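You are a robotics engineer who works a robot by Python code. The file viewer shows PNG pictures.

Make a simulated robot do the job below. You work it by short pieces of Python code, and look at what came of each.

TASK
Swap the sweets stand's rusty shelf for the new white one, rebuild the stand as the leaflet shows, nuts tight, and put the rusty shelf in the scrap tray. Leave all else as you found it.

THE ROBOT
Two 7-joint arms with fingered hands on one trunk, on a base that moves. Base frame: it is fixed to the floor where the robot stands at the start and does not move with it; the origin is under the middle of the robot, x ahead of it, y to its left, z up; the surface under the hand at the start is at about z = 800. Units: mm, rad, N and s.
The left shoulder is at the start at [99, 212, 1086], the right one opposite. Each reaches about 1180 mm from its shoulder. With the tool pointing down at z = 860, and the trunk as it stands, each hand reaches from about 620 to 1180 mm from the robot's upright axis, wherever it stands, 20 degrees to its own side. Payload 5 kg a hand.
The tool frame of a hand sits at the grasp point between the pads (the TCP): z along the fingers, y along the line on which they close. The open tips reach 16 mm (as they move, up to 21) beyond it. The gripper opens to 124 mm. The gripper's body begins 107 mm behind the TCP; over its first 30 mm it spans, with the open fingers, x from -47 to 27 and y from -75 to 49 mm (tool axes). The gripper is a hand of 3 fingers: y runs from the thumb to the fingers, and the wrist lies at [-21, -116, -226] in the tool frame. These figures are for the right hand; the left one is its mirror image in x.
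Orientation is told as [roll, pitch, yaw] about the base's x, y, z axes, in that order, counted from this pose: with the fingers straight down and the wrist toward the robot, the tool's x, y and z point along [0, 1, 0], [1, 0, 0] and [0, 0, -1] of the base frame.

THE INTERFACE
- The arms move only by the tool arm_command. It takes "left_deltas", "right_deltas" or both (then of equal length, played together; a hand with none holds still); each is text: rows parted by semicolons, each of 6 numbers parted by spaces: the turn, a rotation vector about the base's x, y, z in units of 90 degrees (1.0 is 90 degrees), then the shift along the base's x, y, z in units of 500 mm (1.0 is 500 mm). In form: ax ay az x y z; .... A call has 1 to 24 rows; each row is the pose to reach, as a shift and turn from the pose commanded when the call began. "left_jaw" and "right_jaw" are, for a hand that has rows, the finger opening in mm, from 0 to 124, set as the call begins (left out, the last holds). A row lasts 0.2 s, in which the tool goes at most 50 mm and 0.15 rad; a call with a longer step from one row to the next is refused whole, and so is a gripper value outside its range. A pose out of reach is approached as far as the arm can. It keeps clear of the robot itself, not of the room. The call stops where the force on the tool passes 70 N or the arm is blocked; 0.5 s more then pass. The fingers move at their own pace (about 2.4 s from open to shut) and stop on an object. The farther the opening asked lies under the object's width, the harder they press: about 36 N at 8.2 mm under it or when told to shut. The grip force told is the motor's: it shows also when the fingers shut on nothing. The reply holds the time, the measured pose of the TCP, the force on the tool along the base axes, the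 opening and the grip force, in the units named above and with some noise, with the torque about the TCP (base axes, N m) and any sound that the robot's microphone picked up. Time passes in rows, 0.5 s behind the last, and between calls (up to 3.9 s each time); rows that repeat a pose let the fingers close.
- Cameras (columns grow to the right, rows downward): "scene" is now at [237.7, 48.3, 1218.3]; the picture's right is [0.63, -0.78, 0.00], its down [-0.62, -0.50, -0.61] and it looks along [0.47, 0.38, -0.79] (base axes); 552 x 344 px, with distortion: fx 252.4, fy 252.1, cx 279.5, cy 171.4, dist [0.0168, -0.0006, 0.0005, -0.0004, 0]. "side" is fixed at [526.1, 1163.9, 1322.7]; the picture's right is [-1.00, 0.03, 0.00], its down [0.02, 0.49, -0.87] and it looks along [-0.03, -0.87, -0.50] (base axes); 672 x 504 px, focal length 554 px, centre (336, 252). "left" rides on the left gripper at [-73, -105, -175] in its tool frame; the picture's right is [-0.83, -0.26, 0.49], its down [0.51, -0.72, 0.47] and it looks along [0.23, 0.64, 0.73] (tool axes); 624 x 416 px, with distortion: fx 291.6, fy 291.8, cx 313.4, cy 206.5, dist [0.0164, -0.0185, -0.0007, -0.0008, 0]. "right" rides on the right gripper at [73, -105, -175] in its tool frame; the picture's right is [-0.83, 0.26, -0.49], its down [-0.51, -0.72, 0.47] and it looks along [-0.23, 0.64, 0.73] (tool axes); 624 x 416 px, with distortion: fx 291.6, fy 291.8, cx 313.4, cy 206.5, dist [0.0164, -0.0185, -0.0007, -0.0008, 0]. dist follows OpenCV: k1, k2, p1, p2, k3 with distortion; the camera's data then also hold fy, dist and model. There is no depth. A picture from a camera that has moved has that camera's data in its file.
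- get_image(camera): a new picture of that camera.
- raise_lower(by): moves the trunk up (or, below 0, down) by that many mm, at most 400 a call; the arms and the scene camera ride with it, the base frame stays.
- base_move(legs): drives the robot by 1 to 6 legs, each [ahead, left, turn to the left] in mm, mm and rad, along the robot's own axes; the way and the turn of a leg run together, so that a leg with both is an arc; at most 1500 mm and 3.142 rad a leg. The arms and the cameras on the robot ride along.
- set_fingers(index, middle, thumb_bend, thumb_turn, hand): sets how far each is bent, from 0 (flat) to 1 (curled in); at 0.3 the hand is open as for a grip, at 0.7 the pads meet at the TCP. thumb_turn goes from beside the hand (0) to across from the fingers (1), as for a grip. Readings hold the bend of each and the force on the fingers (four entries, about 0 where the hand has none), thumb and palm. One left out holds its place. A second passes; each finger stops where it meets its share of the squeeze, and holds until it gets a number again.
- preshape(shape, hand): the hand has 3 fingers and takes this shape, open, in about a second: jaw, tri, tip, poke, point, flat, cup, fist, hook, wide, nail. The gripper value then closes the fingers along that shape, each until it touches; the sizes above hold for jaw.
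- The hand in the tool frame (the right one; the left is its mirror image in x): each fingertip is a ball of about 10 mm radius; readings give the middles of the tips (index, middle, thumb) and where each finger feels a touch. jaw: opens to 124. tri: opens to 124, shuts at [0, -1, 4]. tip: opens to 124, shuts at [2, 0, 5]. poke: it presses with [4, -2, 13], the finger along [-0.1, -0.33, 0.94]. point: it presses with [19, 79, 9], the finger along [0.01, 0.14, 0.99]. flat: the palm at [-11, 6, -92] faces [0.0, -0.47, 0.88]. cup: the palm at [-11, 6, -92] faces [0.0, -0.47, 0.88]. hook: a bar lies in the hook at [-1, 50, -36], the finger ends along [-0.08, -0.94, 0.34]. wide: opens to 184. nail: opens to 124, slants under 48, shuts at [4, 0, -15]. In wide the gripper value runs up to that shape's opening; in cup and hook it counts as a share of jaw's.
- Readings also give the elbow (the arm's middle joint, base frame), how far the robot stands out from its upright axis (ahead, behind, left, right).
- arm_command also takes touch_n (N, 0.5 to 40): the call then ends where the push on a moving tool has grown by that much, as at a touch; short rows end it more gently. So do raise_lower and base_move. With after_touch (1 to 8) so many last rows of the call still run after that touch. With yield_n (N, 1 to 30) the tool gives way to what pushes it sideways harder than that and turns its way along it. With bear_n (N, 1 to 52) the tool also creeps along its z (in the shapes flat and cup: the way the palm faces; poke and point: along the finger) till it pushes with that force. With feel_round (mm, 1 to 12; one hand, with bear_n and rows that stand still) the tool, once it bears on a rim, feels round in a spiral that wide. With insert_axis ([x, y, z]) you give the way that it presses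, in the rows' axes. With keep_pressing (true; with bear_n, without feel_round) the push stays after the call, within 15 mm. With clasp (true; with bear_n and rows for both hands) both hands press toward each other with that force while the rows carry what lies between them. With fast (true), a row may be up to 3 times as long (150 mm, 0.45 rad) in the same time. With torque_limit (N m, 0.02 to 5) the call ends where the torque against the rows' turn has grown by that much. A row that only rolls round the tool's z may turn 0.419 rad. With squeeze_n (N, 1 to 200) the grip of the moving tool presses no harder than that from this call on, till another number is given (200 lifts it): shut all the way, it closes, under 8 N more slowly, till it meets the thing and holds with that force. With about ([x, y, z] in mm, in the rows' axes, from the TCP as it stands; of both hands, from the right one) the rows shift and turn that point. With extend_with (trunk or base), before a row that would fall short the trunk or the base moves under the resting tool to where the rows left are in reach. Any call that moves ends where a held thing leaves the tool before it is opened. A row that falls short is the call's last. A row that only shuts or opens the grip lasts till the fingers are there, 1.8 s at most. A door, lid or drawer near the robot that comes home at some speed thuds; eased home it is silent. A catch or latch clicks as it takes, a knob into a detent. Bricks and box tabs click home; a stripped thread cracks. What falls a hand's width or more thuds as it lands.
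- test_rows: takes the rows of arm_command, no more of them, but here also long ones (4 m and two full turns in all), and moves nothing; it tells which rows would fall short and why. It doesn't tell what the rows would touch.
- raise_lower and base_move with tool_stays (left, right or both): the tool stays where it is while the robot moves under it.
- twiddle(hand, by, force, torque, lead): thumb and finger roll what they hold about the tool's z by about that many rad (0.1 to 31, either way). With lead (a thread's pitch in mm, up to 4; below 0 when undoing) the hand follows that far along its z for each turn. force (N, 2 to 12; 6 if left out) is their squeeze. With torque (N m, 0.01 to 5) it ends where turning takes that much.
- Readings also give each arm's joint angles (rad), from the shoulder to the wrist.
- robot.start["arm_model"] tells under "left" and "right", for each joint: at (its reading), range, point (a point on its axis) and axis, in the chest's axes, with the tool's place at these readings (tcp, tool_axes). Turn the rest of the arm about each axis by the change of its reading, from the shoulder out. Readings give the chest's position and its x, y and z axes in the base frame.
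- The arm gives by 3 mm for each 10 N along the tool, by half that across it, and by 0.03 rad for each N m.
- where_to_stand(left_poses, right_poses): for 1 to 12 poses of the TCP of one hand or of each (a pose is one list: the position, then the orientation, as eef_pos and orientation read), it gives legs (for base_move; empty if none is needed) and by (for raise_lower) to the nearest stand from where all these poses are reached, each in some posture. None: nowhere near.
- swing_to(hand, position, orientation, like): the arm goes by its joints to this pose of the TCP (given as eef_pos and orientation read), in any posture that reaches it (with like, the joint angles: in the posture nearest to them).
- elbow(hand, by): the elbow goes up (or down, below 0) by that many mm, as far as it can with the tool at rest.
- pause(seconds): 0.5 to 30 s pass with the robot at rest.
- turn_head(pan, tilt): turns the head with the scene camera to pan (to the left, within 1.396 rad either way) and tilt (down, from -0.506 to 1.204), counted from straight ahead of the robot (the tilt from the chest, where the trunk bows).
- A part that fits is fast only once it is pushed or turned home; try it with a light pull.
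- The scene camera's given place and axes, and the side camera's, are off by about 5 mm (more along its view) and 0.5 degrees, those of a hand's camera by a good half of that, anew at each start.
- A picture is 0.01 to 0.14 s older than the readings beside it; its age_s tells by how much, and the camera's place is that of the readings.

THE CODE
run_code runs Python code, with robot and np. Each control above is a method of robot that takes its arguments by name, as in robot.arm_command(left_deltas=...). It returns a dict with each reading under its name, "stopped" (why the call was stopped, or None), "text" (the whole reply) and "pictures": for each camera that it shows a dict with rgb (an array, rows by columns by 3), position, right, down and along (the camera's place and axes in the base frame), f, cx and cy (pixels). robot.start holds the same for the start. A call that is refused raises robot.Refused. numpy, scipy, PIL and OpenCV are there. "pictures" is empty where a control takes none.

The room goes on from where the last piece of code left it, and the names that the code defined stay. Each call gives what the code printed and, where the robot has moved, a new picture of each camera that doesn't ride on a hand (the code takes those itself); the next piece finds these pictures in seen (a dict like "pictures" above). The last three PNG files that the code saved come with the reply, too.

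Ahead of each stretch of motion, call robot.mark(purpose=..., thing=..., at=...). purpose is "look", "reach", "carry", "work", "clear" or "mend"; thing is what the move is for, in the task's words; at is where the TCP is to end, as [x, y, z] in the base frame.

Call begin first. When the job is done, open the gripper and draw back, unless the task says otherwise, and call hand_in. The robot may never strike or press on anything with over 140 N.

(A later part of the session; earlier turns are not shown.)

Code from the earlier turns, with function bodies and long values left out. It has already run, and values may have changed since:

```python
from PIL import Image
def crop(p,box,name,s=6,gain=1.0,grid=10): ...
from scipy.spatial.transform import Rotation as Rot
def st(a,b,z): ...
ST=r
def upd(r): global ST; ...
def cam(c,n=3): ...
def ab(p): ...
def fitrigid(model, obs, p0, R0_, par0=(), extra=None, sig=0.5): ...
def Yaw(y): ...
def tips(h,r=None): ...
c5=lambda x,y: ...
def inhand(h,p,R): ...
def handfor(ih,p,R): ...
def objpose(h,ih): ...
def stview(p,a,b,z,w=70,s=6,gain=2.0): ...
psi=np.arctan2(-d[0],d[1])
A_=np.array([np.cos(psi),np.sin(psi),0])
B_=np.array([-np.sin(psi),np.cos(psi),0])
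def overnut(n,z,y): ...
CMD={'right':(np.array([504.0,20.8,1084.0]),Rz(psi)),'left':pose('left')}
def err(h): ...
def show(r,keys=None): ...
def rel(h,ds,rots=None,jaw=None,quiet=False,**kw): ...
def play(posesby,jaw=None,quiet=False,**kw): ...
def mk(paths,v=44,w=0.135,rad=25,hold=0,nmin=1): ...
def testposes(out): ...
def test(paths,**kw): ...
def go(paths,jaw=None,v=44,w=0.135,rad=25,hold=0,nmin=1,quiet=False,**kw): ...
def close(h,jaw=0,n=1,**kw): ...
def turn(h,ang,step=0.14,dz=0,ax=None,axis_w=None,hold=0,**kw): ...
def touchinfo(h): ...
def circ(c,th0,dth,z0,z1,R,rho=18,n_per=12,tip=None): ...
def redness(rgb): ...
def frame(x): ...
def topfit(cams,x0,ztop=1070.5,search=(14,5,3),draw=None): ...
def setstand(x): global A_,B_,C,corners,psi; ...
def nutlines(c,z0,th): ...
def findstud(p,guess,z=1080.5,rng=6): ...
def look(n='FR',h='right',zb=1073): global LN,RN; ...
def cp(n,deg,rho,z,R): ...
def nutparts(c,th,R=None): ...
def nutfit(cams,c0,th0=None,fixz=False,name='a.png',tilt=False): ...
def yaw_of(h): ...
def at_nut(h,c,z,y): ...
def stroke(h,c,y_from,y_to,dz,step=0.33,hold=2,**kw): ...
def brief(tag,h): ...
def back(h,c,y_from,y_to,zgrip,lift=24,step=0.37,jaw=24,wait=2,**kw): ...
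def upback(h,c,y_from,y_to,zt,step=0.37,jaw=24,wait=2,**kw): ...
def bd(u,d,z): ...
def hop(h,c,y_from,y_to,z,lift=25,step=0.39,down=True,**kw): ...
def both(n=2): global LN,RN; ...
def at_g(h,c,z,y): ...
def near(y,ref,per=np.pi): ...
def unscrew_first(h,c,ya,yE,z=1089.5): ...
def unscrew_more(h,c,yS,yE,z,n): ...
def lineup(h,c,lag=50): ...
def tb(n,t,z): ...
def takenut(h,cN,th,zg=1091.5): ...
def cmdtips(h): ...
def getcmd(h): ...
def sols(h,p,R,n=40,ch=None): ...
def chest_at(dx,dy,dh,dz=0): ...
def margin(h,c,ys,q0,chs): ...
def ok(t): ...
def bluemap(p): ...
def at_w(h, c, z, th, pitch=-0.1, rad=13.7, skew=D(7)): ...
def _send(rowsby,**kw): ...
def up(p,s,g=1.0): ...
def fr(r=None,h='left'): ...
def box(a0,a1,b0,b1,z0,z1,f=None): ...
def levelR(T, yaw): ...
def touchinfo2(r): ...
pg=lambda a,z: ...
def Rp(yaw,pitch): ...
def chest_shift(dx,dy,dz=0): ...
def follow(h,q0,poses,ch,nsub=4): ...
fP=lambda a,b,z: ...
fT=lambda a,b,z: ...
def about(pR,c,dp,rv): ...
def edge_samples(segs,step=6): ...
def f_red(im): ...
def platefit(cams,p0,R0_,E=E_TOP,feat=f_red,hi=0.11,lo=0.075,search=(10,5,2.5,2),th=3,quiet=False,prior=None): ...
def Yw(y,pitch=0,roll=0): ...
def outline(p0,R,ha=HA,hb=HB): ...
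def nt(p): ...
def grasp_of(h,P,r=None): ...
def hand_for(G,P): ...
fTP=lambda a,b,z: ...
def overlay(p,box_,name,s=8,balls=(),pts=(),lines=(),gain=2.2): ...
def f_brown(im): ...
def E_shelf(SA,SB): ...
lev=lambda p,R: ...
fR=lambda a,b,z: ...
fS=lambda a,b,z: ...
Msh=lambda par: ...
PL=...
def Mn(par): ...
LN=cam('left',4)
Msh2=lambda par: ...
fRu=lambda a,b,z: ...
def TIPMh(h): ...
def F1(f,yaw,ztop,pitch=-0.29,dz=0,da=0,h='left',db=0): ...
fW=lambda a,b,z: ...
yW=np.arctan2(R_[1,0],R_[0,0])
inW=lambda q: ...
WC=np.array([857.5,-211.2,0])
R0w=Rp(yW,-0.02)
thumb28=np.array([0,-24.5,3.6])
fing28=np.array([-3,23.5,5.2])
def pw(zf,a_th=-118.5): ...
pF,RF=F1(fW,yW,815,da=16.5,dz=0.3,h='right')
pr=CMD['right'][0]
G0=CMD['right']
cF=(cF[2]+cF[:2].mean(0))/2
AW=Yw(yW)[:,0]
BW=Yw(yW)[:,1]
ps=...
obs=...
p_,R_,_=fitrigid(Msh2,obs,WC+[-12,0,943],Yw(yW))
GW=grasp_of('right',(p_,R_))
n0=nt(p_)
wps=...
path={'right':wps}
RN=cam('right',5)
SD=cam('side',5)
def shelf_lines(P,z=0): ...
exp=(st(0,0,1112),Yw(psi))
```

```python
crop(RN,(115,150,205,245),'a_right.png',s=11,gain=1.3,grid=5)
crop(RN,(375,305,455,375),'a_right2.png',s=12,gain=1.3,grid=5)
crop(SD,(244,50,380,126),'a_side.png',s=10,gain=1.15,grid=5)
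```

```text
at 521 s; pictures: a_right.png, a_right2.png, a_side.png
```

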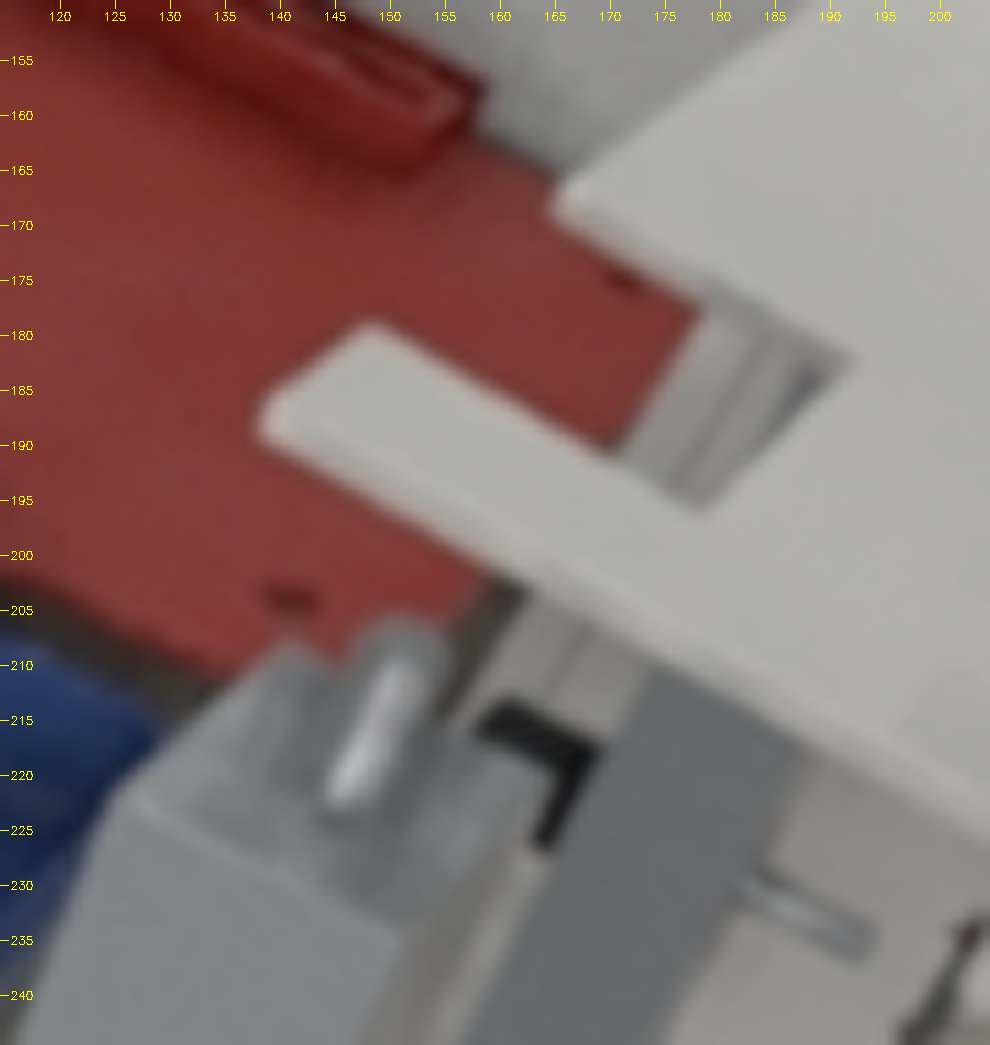

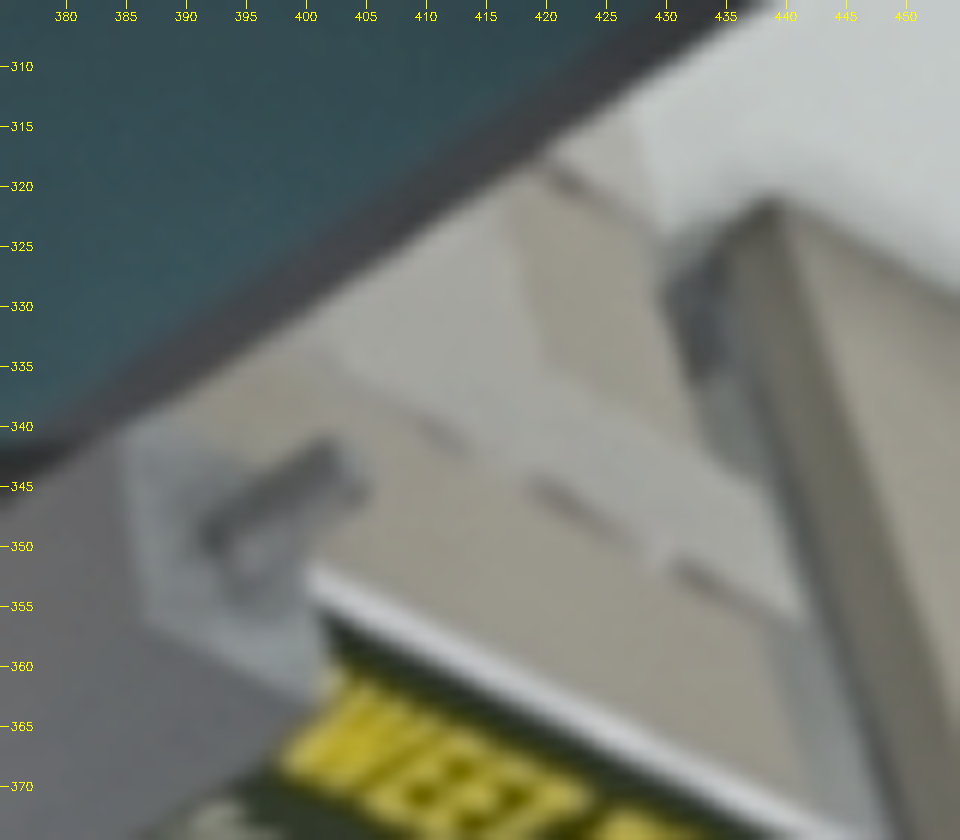

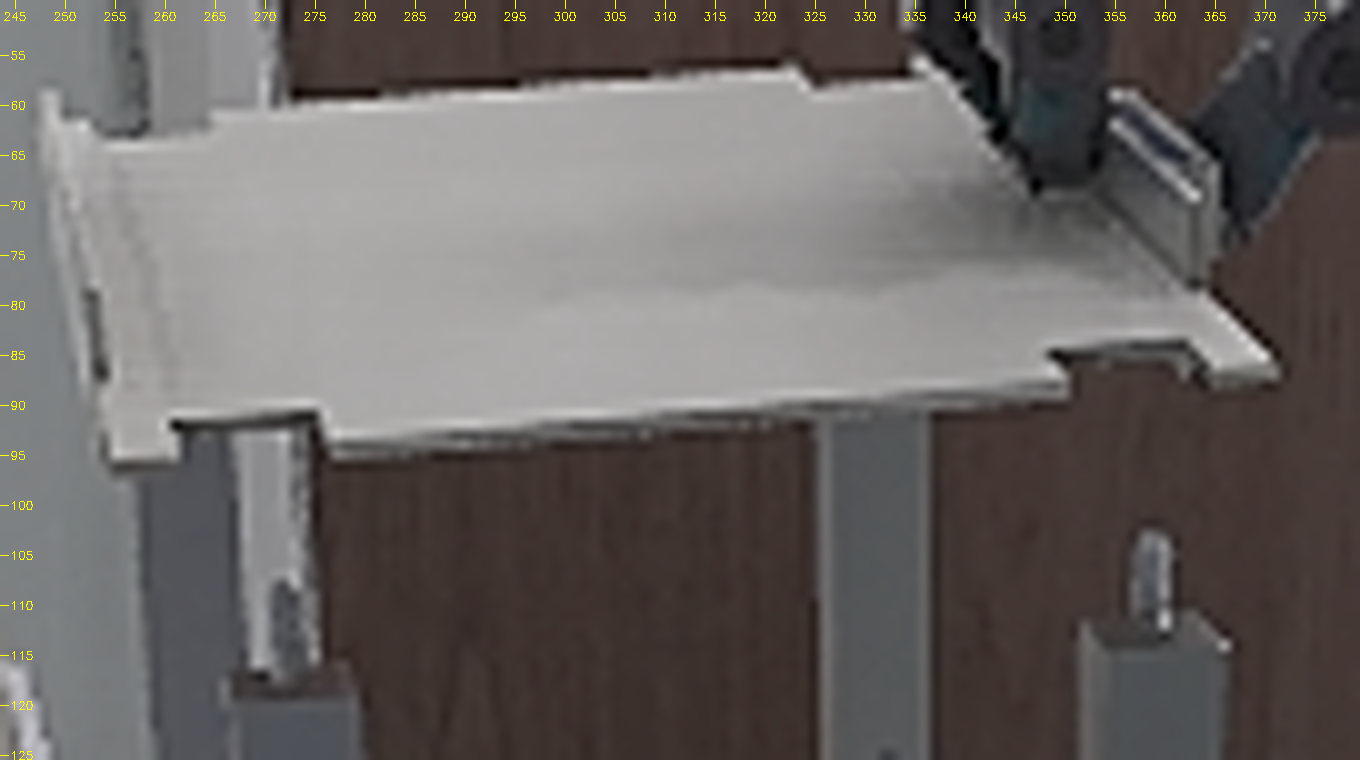

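```python
def Mposts(par):
    M={}
    for i,(nm,sx,sy) in enumerate((('FL',-1,1),('FR',-1,-1),('BL',1,1),('BR',1,-1))):
        for k,(da,db) in {'fl':(-10,10),'fr':(-10,-10),'bl':(10,10),'br':(10,-10)}.items(): M[nm+k]=(sx*69.3+da,sy*par[0]+db,0)
        M[nm+'s']=(sx*69.3,sy*par[0],15)
    return M
obsP=[(RN,'FLfl',125,221.5),(RN,'FLbl',141,207.5),(RN,'FLbr',165.5,220.5),(RN,'FLfr',151.5,234.5),(RN,'FRfl',386.7,356.3),(RN,'FRfr',402,363.7),
(SD,'FLbl',354,114.7),(SD,'FLfl',366.7,113.7),(SD,'FLbr',351.5,111.8),(SD,'BLbl',266.7,119.8),(SD,'BLfl',279.8,119),(SD,'BLbr',265.7,116.8),(SD,'BLfr',278.3,115.8),(SD,'FRs',330.7,70.5),(SD,'BRs',261.3,74,1.0)]
lvl=lambda p,R,par:[R[2,0]*1000,R[2,1]*1000,(p[2]-1067.5)/.5]
pP,RP,pb=fitrigid(Mposts,obsP,st(0,0,1067.5),Yw(psi),par0=(125,),extra=lvl); print(ab(pP))
def Msh3(par):
    M=Msh2(()); M.update({k+'_':(v[0],v[1],-3) for k,v in M.items()}); return M
obsS=[(SD,'BL',254.4,95.3),(SD,'BLo',261.3,95),(SD,'BLoi',260.5,91.3),(SD,'BLii',275.2,90.3),(SD,'BLi',276.5,93.7),(SD,'FLi',350.5,87.3),(SD,'FLii',347.8,84.5),(SD,'FLoi',362,83.3),(SD,'FLo',364.7,86.3),(SD,'FL',371.5,85.7),(SD,'FRi',323,56),(SD,'FRii',324.7,58.5),(SD,'FRo',334.7,55.3),(SD,'BRi',264.7,60.7),(SD,'BRii',265,62.7),
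(RN,'FL',138.3,186.3),(RN,'FL_',137.5,189.5),(RN,'FLo',148.3,178.5),(RN,'FLoi',178.3,196.7),(RN,'FLi',165.3,166),(RN,'FLi_',164.2,169.3),(RN,'FRo',439.5,346.5),(RN,'FRoi',420.3,335.3),(RN,'FR',442,355.8)]
pS,RS_,_=fitrigid(Msh3,obsS,st(6,0,1108),Yw(psi)); print(ab(pS))
print('shelf in post frame',(RP.T@(pS-pP)).round(1),Rot.from_matrix(RP.T@RS_).as_euler('xyz',degrees=True).round(2))
```

```text
p [ 541.4  155.5 1067.3] rpy deg [0.01 0.01 8.56] par [125.4] sd [0.26 0.23 0.22 0.09 0.1  0.18 0.28] res [ 0.5  0.1  0.1 -0.3 -0.9 -0.8 -0.2  0.9 -0.4 -1.2  1.   0.5 -1.   0.3
 -2.2  0.9 -1.1 -0.7  1.2  0.1  0.4  0.2  1.3 -1.1  1.  -0.5  0.8  0.7
  0.3 -0.  -0.2  0.1 -0.5]
[2.5000e+00 2.0000e-01 1.0673e+03]
p [ 543.3  153.  1108. ] rpy deg [0.05 2.   7.75] par [] sd [0.15 0.13 0.19 0.12 0.23 0.13] res [ 2.2  0.2  1.9 -0.3  2.   0.3  1.7 -0.1  1.2 -0.2 -0.5  0.6 -0.2 -0.2
 -0.6 -0.1 -0.3  0.2 -1.1  0.4  3.  -0.6  3.  -1.5  2.4 -0.9  3.4 -1.4
  4.2 -1.   2.2 -1.   0.9 -0.6  0.4  1.5  0.2 -0.7  1.2  1.4  0.6  1.
 -3.7 -3.7 -1.6 -2.  -1.4 -0.3]
[   4.1   -2.5 1108. ]
shelf in post frame [ 1.5 -2.7 40.7] [ 0.05  1.99 -0.82]
at 521 s; pictures: none, as the robot has not moved
```

```python
setstand(np.array([541.2,155.4,np.radians(8.56)]))
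PL=[]
for a in (-69.3,69.3):
    for b in (-125.2,125.2): PL+=box(a-10,a+10,b-10,b+10,1067.5,1067.5)[:1]
G1=CMD['right']; rv=np.array([0,0,np.radians(0.65)])-B_*np.radians(2.0)
ps=[about(G1,pS,(-A_*2.4+B_*2.5)*t+[0,0,-z],rv*t) for t,z in ((.35,4),(.75,11),(1,19),(1,26),(1,30),(1,31.5),(1,31.5),(1,31.5))]
play({'right':ps},quiet=True); fr(h='right'); show(ST,['right'])
RN=cam('right',5); SD=cam('side',5)
crop(RN,(115,150,205,225),'a_right.png',s=12,gain=1.3,grid=5)
crop(RN,(390,300,460,375),'a_right2.png',s=12,gain=1.4,grid=5)
crop(SD,(244,62,380,130),'a_side.png',s=10,gain=1.15,grid=5)
```

```text
t 522.3 jaw pos [445.7, 142.4, 1090.5] bend [0.69, 0.69, 0.62, 1.0] tips [[9.4, 10.9, 4.7], [-15.7, 11.3, 4.9], [-0.4, -22.0, 3.2]] ff [14.2, 8.9, 0.0, 0.0, 23.4, 0.0] w 10.9 gf 22.0 F [-0.62, 0.31, -2.59] M [-0.01, 0.26, 0.05] stopped None
right_touch [[9.0, 5.2, 3.8], [-16.2, 4.9, 1.9], [0.4, -14.8, 5.8]]
t 522.3 stopped: None
right pos [445.7, 142.4, 1090.5] ori [-0.014, -0.387, 0.159] err [ 0.5 -0.7  1.4] [-0.001 -0.001 -0.003] F [0.5, -0.5, -3.0] M [-0.01, 0.26, 0.05] w 10.9 gf 22.0 q [1.967, 0.225, -1.682, 2.025, 0.522, -1.625, 1.71]
at 522 s; pictures: scene, side, a_right.png, a_right2.png, a_side.png
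```

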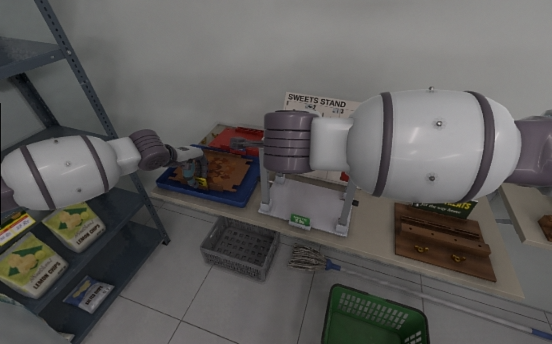

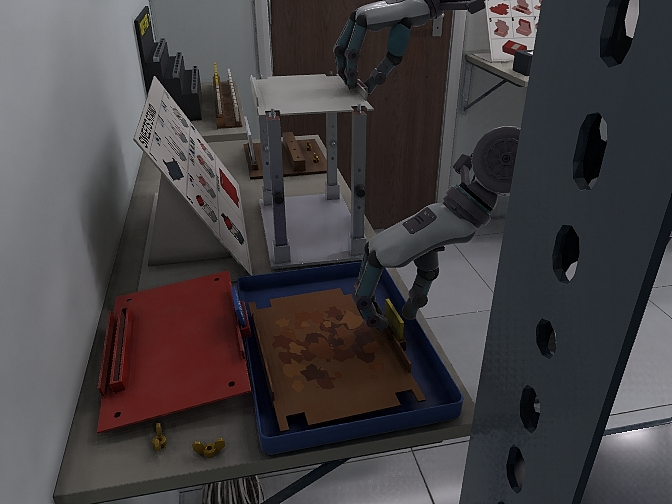

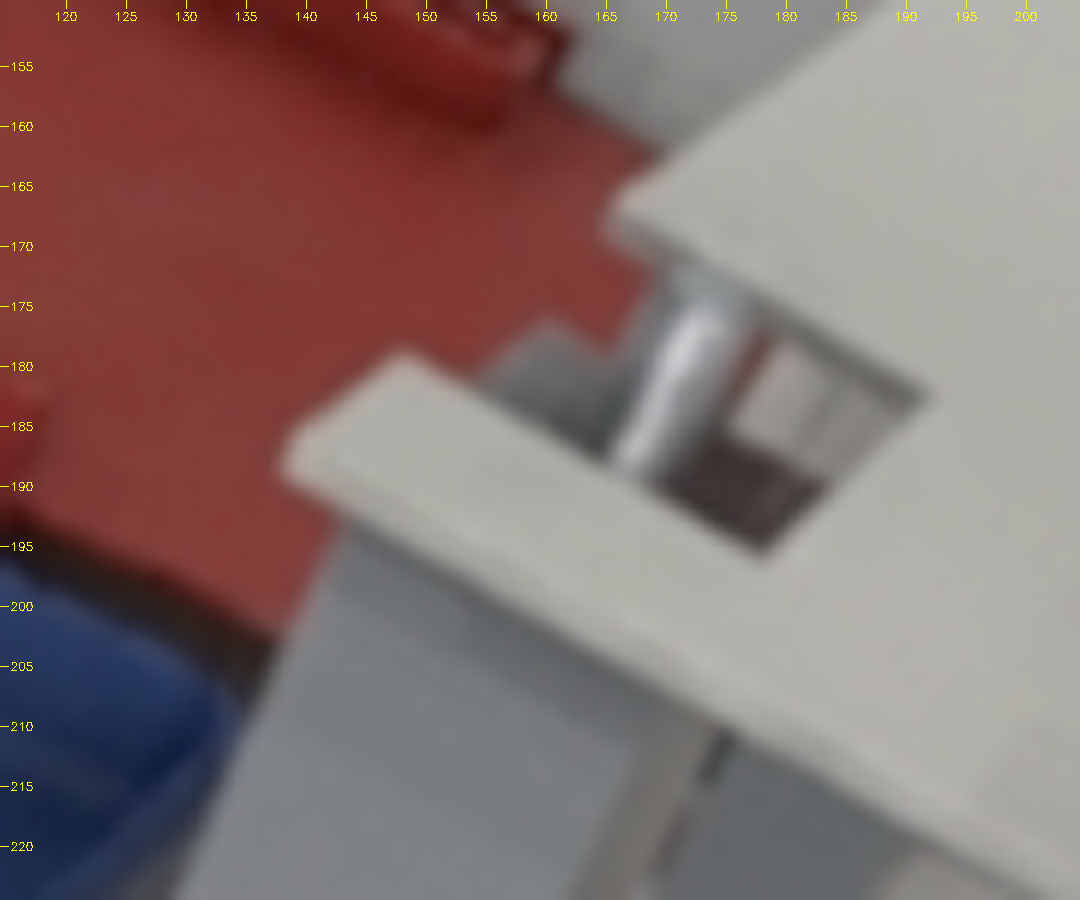

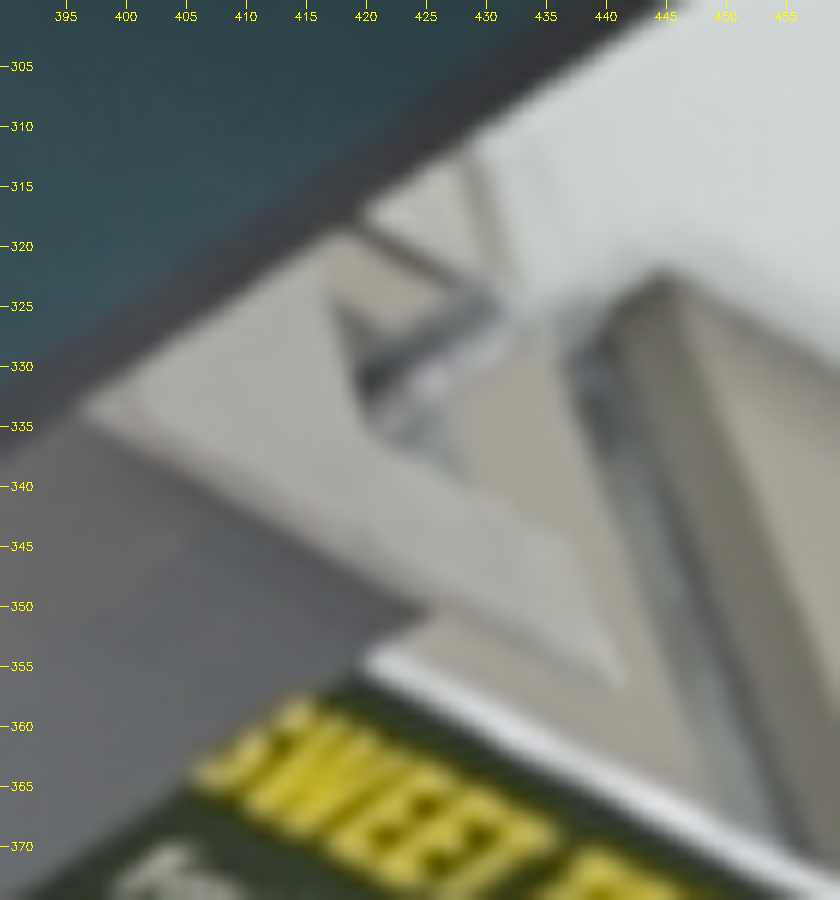

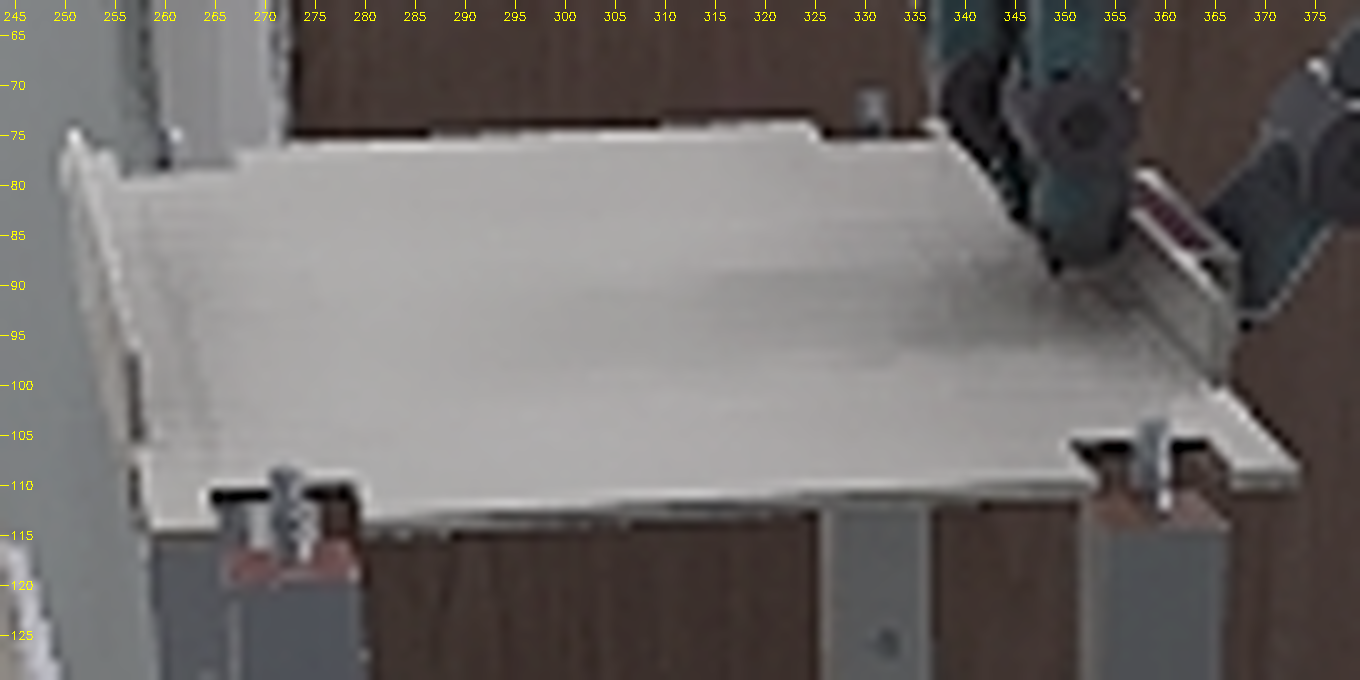

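```python
r=rel('right',[[0,0,-z] for z in (2,4,6,8,10,12,14,16,18)],touch_n=2,quiet=True); fr(h='right'); show(ST,['right'])
RN=cam('right',3); SD=cam('side',4)
crop(RN,(100,90,480,400),'a_right.png',s=3,gain=1.3)
crop(SD,(244,62,380,140),'a_side.png',s=10,gain=1.15,grid=5)
```

```text
t 524.4 jaw pos [446.3, 142.5, 1071.2] bend [0.69, 0.69, 0.62, 1.0] tips [[9.4, 10.9, 4.7], [-15.7, 11.3, 4.9], [-0.4, -22.0, 3.2]] ff [13.8, 9.4, 0.0, 0.0, 23.1, 0.0] w 10.8 gf 21.5 F [0.2, 0.2, -2.7] M [0.01, 0.25, 0.01] stopped None
right_touch [[8.5, 4.9, 2.3], [-16.9, 4.6, 1.8], [-0.3, -15.0, 5.9]]
t 524.4 stopped: None
right pos [446.3, 142.5, 1071.2] ori [-0.014, -0.387, 0.159] err [ 1.1 -0.6  0.1] [-0.001 -0.001 -0.003] F [0.2, 0.2, -2.7] M [0.01, 0.25, 0.01] w 10.8 gf 21.5 q [1.941, 0.225, -1.7, 2.023, 0.489, -1.62, 1.719]
at 524 s; pictures: scene, side, a_right.png, a_side.png
```

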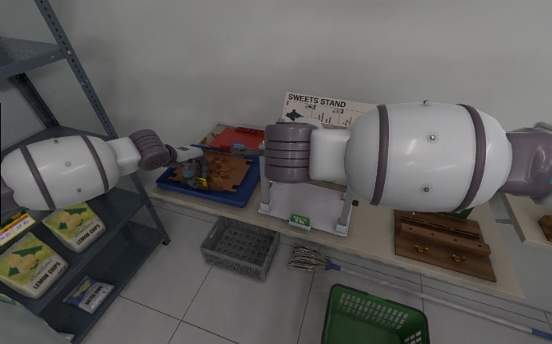

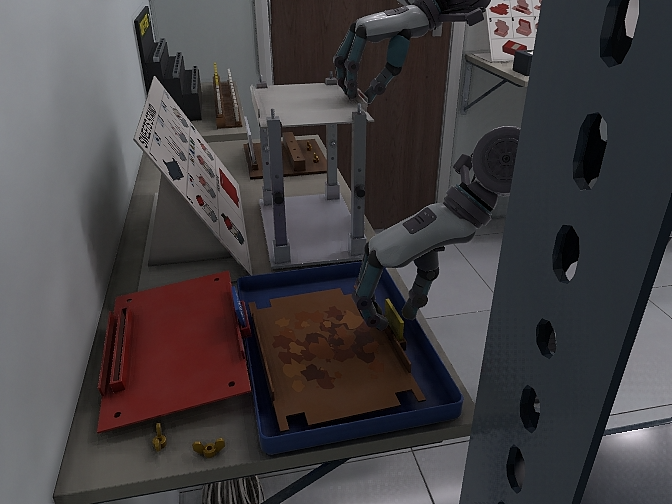

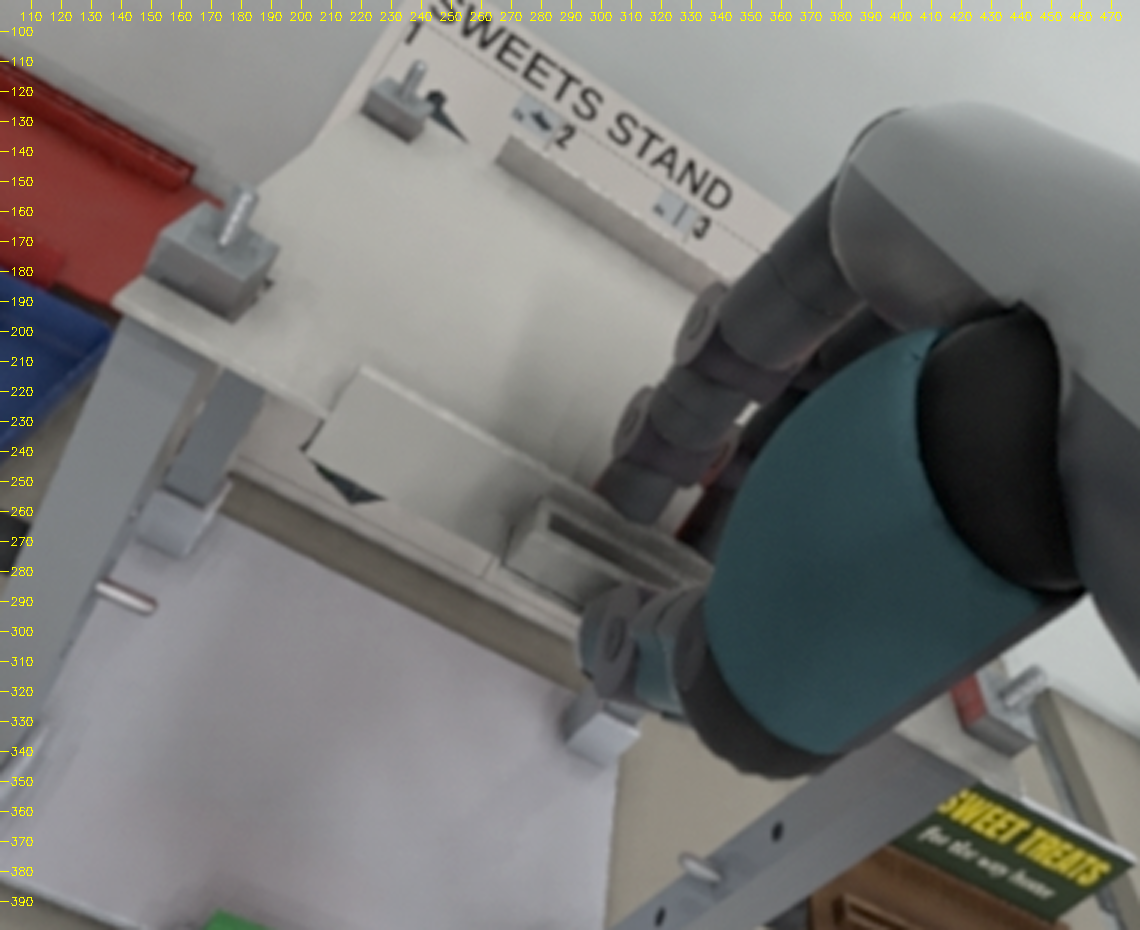

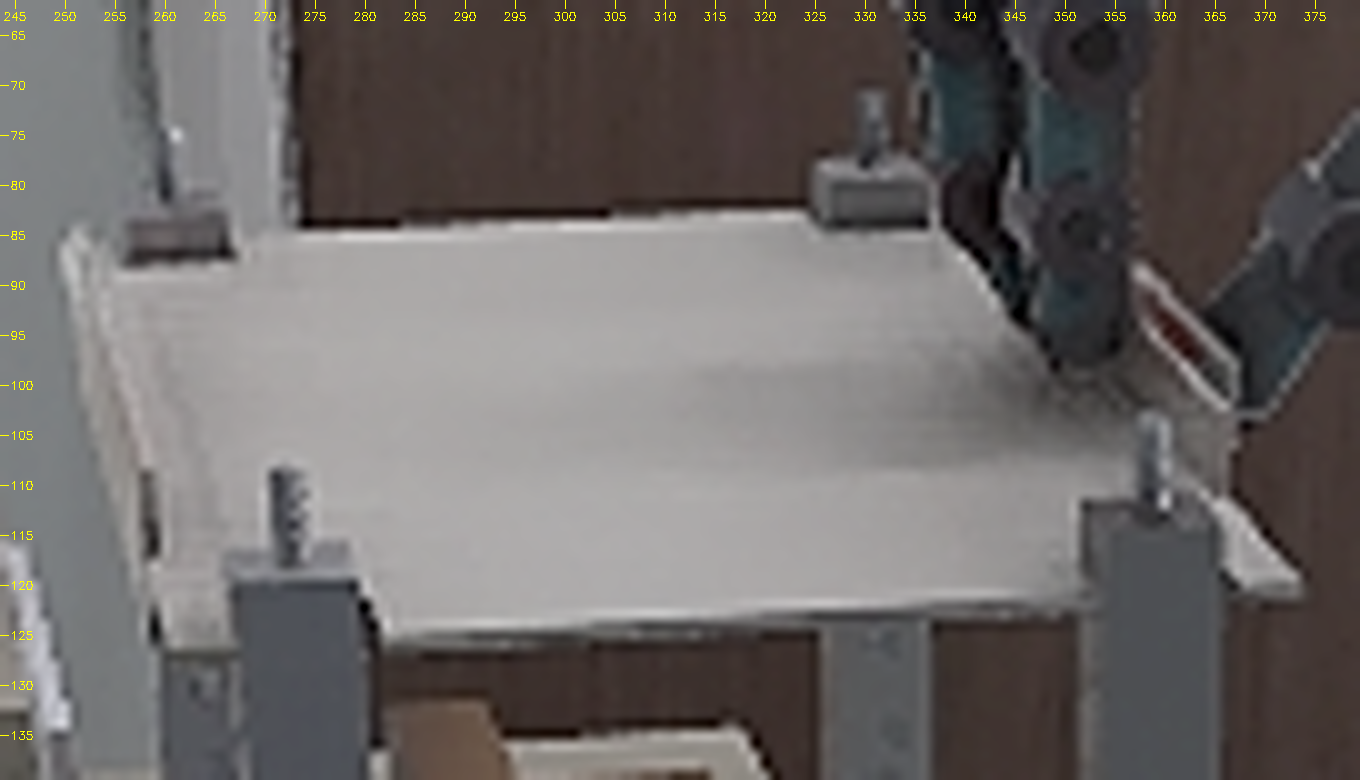

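```python
p0,Rr=CMD['right']
path={'right':[(p0-A_*0.7+[0,0,-106],Rr)]}
if ok(test(path)):
    go(path,v=18,quiet=True); fr(h='right')
    r=rel('right',[[0,0,-1.5*i] for i in range(1,10)],touch_n=2,quiet=True); fr(h='right')
    r=upd(robot.pause(seconds=0.5)); fr(h='right')
RN=cam('right',3); SD=cam('side',4)
crop(RN,(100,40,520,400),'a_right.png',s=3,gain=1.3)
crop(SD,(240,110,400,220),'a_side.png',s=8,gain=1.3)
```

```text
['every row is in reach']
t 526.4 jaw pos [445.6, 142.7, 965.1] bend [0.69, 0.69, 0.62, 1.0] tips [[9.8, 10.9, 5.1], [-15.0, 11.0, 5.0], [-0.4, -22.0, 3.2]] ff [14.3, 8.6, 0.0, 0.0, 22.7, 0.0] w 10.4 gf 21.5 F [-0.8, 0.4, -2.1] M [-0.02, 0.26, -0.01] stopped None
right_touch [[8.9, 5.2, 2.5], [-15.1, 4.5, 3.3], [0.2, -15.0, 5.7]]
t 528.4 jaw pos [444.7, 143.4, 958.1] bend [0.69, 0.69, 0.62, 1.0] tips [[9.8, 10.9, 5.1], [-14.5, 11.0, 5.0], [0.4, -22.4, 2.9]] ff [13.7, 8.9, 0.1, 0.0, 22.4, 0.1] w 10.4 gf 22.2 F [-0.2, -0.2, -2.6] M [-0.05, 0.28, -0.01] stopped stopped in row 7 (right hand): the force on the tool changed by as much as was asked; the commanded pose now lies on the row's line, as far along as the tool got
right_touch [[10.0, 5.2, 2.9], [-14.0, 5.5, 2.8], [1.6, -15.2, 6.7]]
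t 528.9 jaw pos [445.0, 143.5, 958.1] bend [0.69, 0.69, 0.62, 1.0] tips [[9.8, 10.9, 5.1], [-14.5, 11.0, 5.0], [0.4, -22.4, 2.9]] ff [13.7, 9.0, 0.0, 0.1, 22.5, 0.0] w 10.4 gf 21.9 F [0.22, -0.27, -2.62] M [-0.04, 0.2, -0.05] stopped None
right_touch [[10.2, 4.8, 3.2], [-12.8, 5.0, 3.3], [0.8, -16.0, 4.9]]
at 529 s; pictures: scene, side, a_right.png, a_side.png
```

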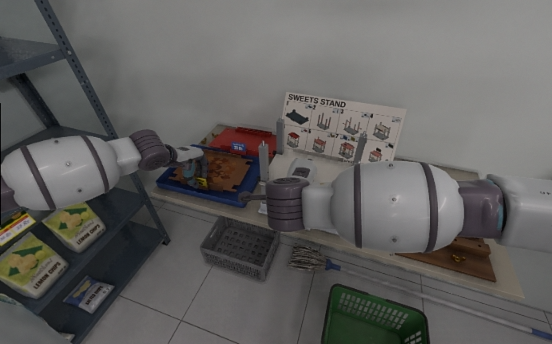

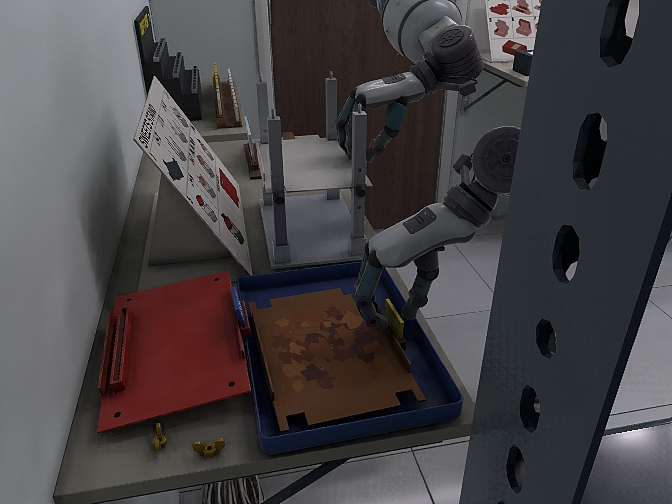

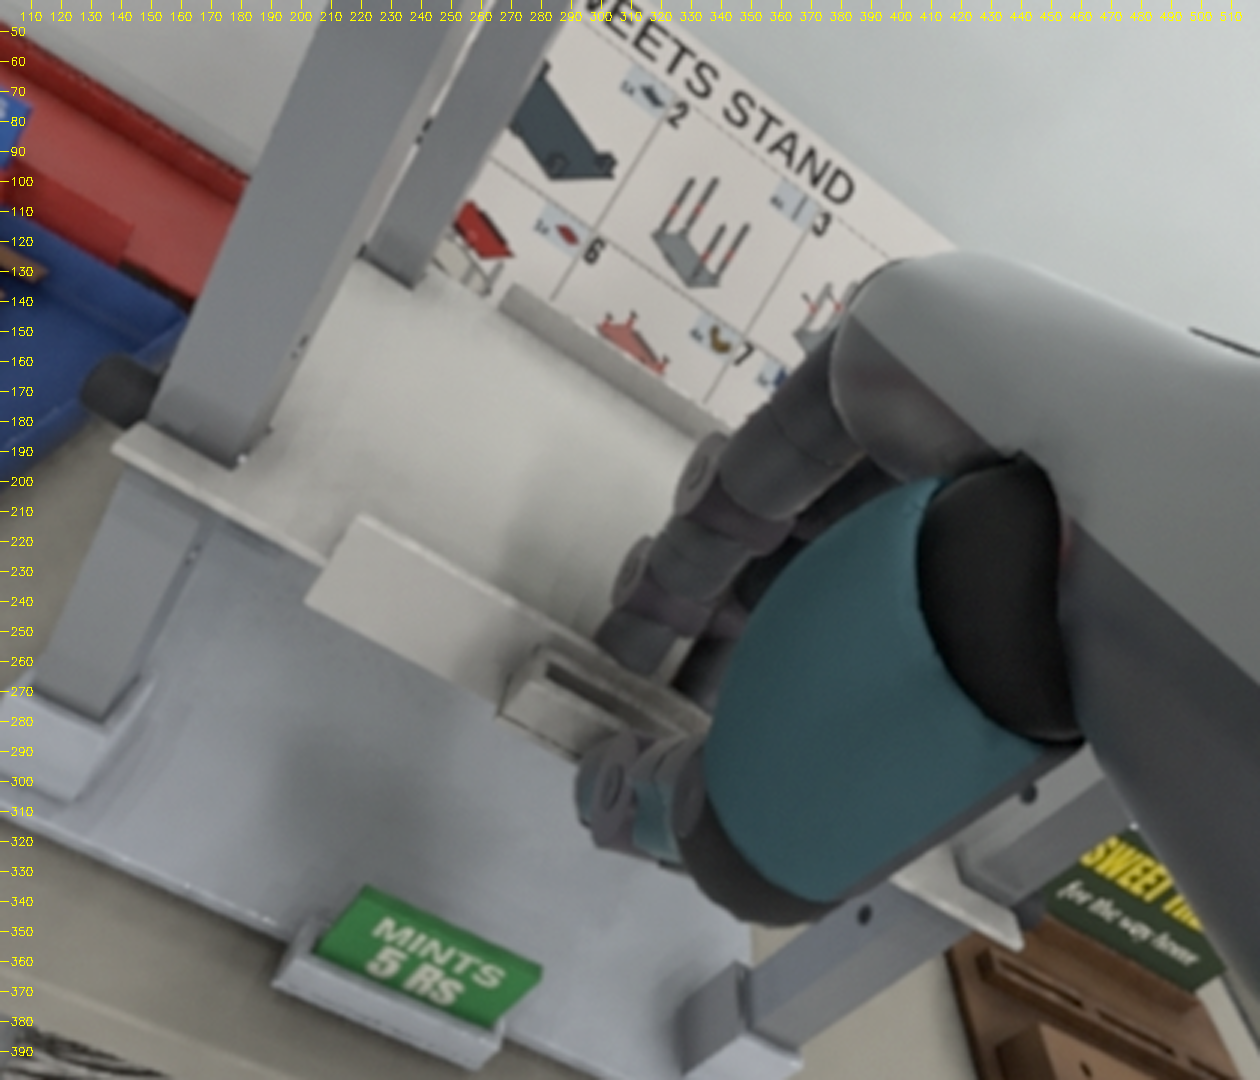

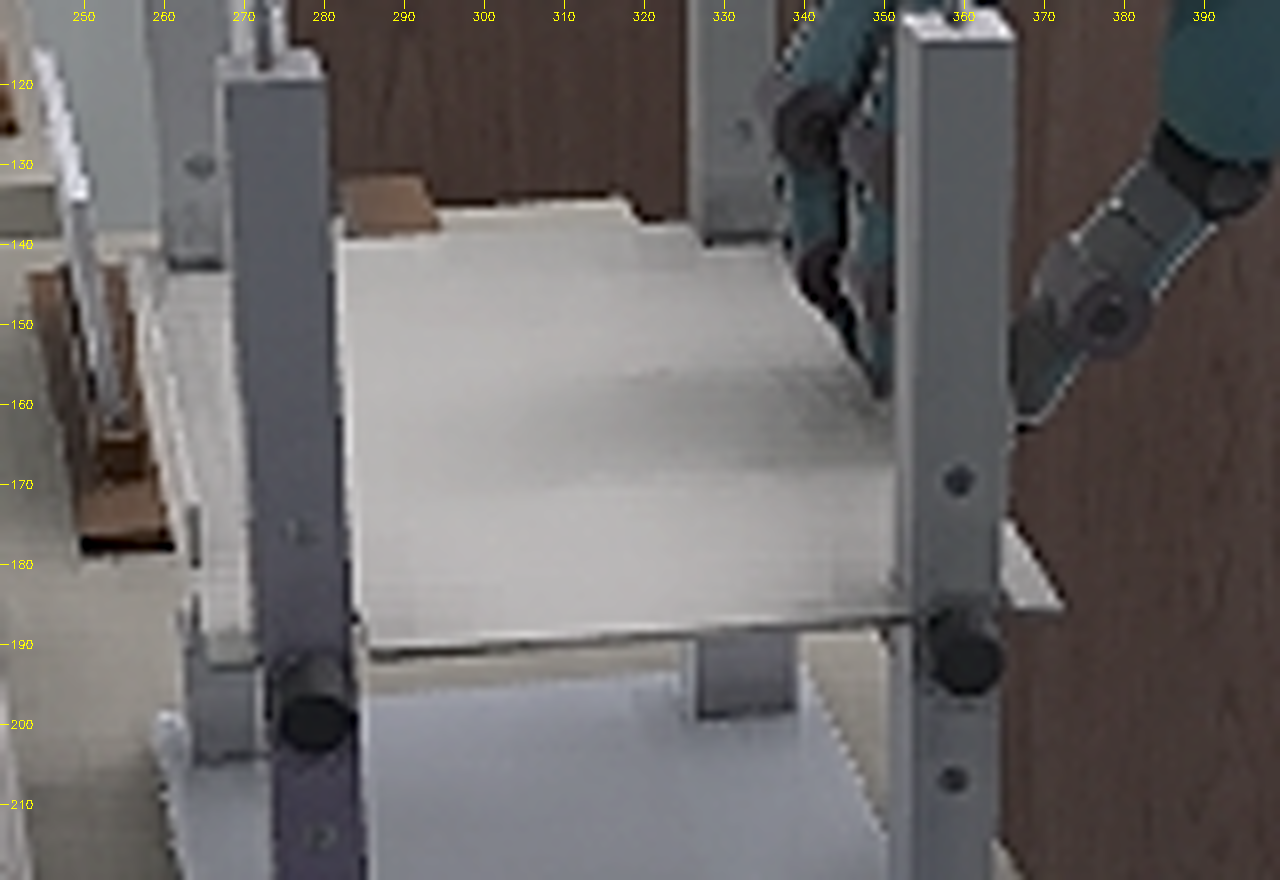

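```python
import inspect
SD=cam('side'); SC=cam('scene'); both()
Image.fromarray(up(SD,2)).save('a.png'); Image.fromarray(up(RN,2,1.3)).save('b.png'); Image.fromarray(up(LN,2,1.3)).save('c.png')
print(CMD)
print(ST['text'])
```

```text
{'right': (array([444.59925023, 143.41468143, 958.81272153]), array([[-0.15234847,  0.91436442,  0.37513684],
       [ 0.98821578,  0.14662161,  0.04395083],
       [-0.0148161 ,  0.37741198, -0.92592693]])), 'left': (array([419.57562548, 523.09787934, 854.92510287]), array([[-2.31084927e-01,  9.70550869e-01,  6.80497451e-02],
       [ 9.72933583e-01,  2.30519000e-01,  1.61627377e-02],
       [-5.60155625e-18,  6.99428473e-02, -9.97551000e-01]]))}
time_s: 528.9
left_eef_pos: [418.8, 521.7, 855.5]
left_orientation: [0.0, -0.066, 0.233]
left_force: [0.2, -0.3, 0.5]
left_mean force: [0.03, 0.39, 0.33]
left_moment: [0.03, -0.02, 0.0]
left_grip_width: 26.8
left_finger_force: 0.0
left_shape: jaw
left_bend: [0.61, 0.61, 0.61, 1.0]
left_finger forces: [0.0, 0.0, 0.1, 0.0, 0.0, 0.0]
left_fingertips: [[-8.9, 22.9, 4.9], [15.4, 23.5, 6.0], [0.0, -23.8, 3.9]]
left_joint angles: [0.382, 1.316, -0.283, 1.824, 0.784, -0.789, 0.742]
left_elbow: [-135.8, 599.4, 1168.7]
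right_eef_pos: [445.0, 143.5, 958.1]
right_orientation: [-0.016, -0.387, 0.159]
right_force: [0.0, -0.6, -2.7]
right_mean force: [0.22, -0.27, -2.62]
right_moment: [-0.04, 0.2, -0.05]
right_grip_width: 10.4
right_finger_force: 21.9
right_shape: jaw
right_bend: [0.69, 0.69, 0.62, 1.0]
right_finger forces: [13.7, 9.0, 0.0, 0.1, 22.5, 0.0]
right_fingertips: [[9.8, 10.9, 5.1], [-14.5, 11.0, 5.0], [0.4, -22.4, 2.9]]
right_touch: [[10.2, 4.8, 3.2], [-12.8, 5.0, 3.3], [0.8, -16.0, 4.9]]
right_joint angles: [1.817, 0.202, -1.84, 1.957, 0.319, -1.562, 1.808]
right_elbow: [338.8, -329.1, 1228.2]
trunk travel left (down, up): [-486.0, 77.0]
robot x, y, heading: [-200.1, -76.9, 0.042]
stands out: [711.0, 260.0, 756.0, 352.0]
chest position: [-161.7, -74.4, 1305.0]
chest axes: [[0.9298, 0.0399, -0.3659], [-0.0429, 0.9991, 0.0], [0.3656, 0.0157, 0.9306]]
head pan, tilt: [0.45, 0.721]
at 529 s; pictures: a.png, b.png, c.png
```

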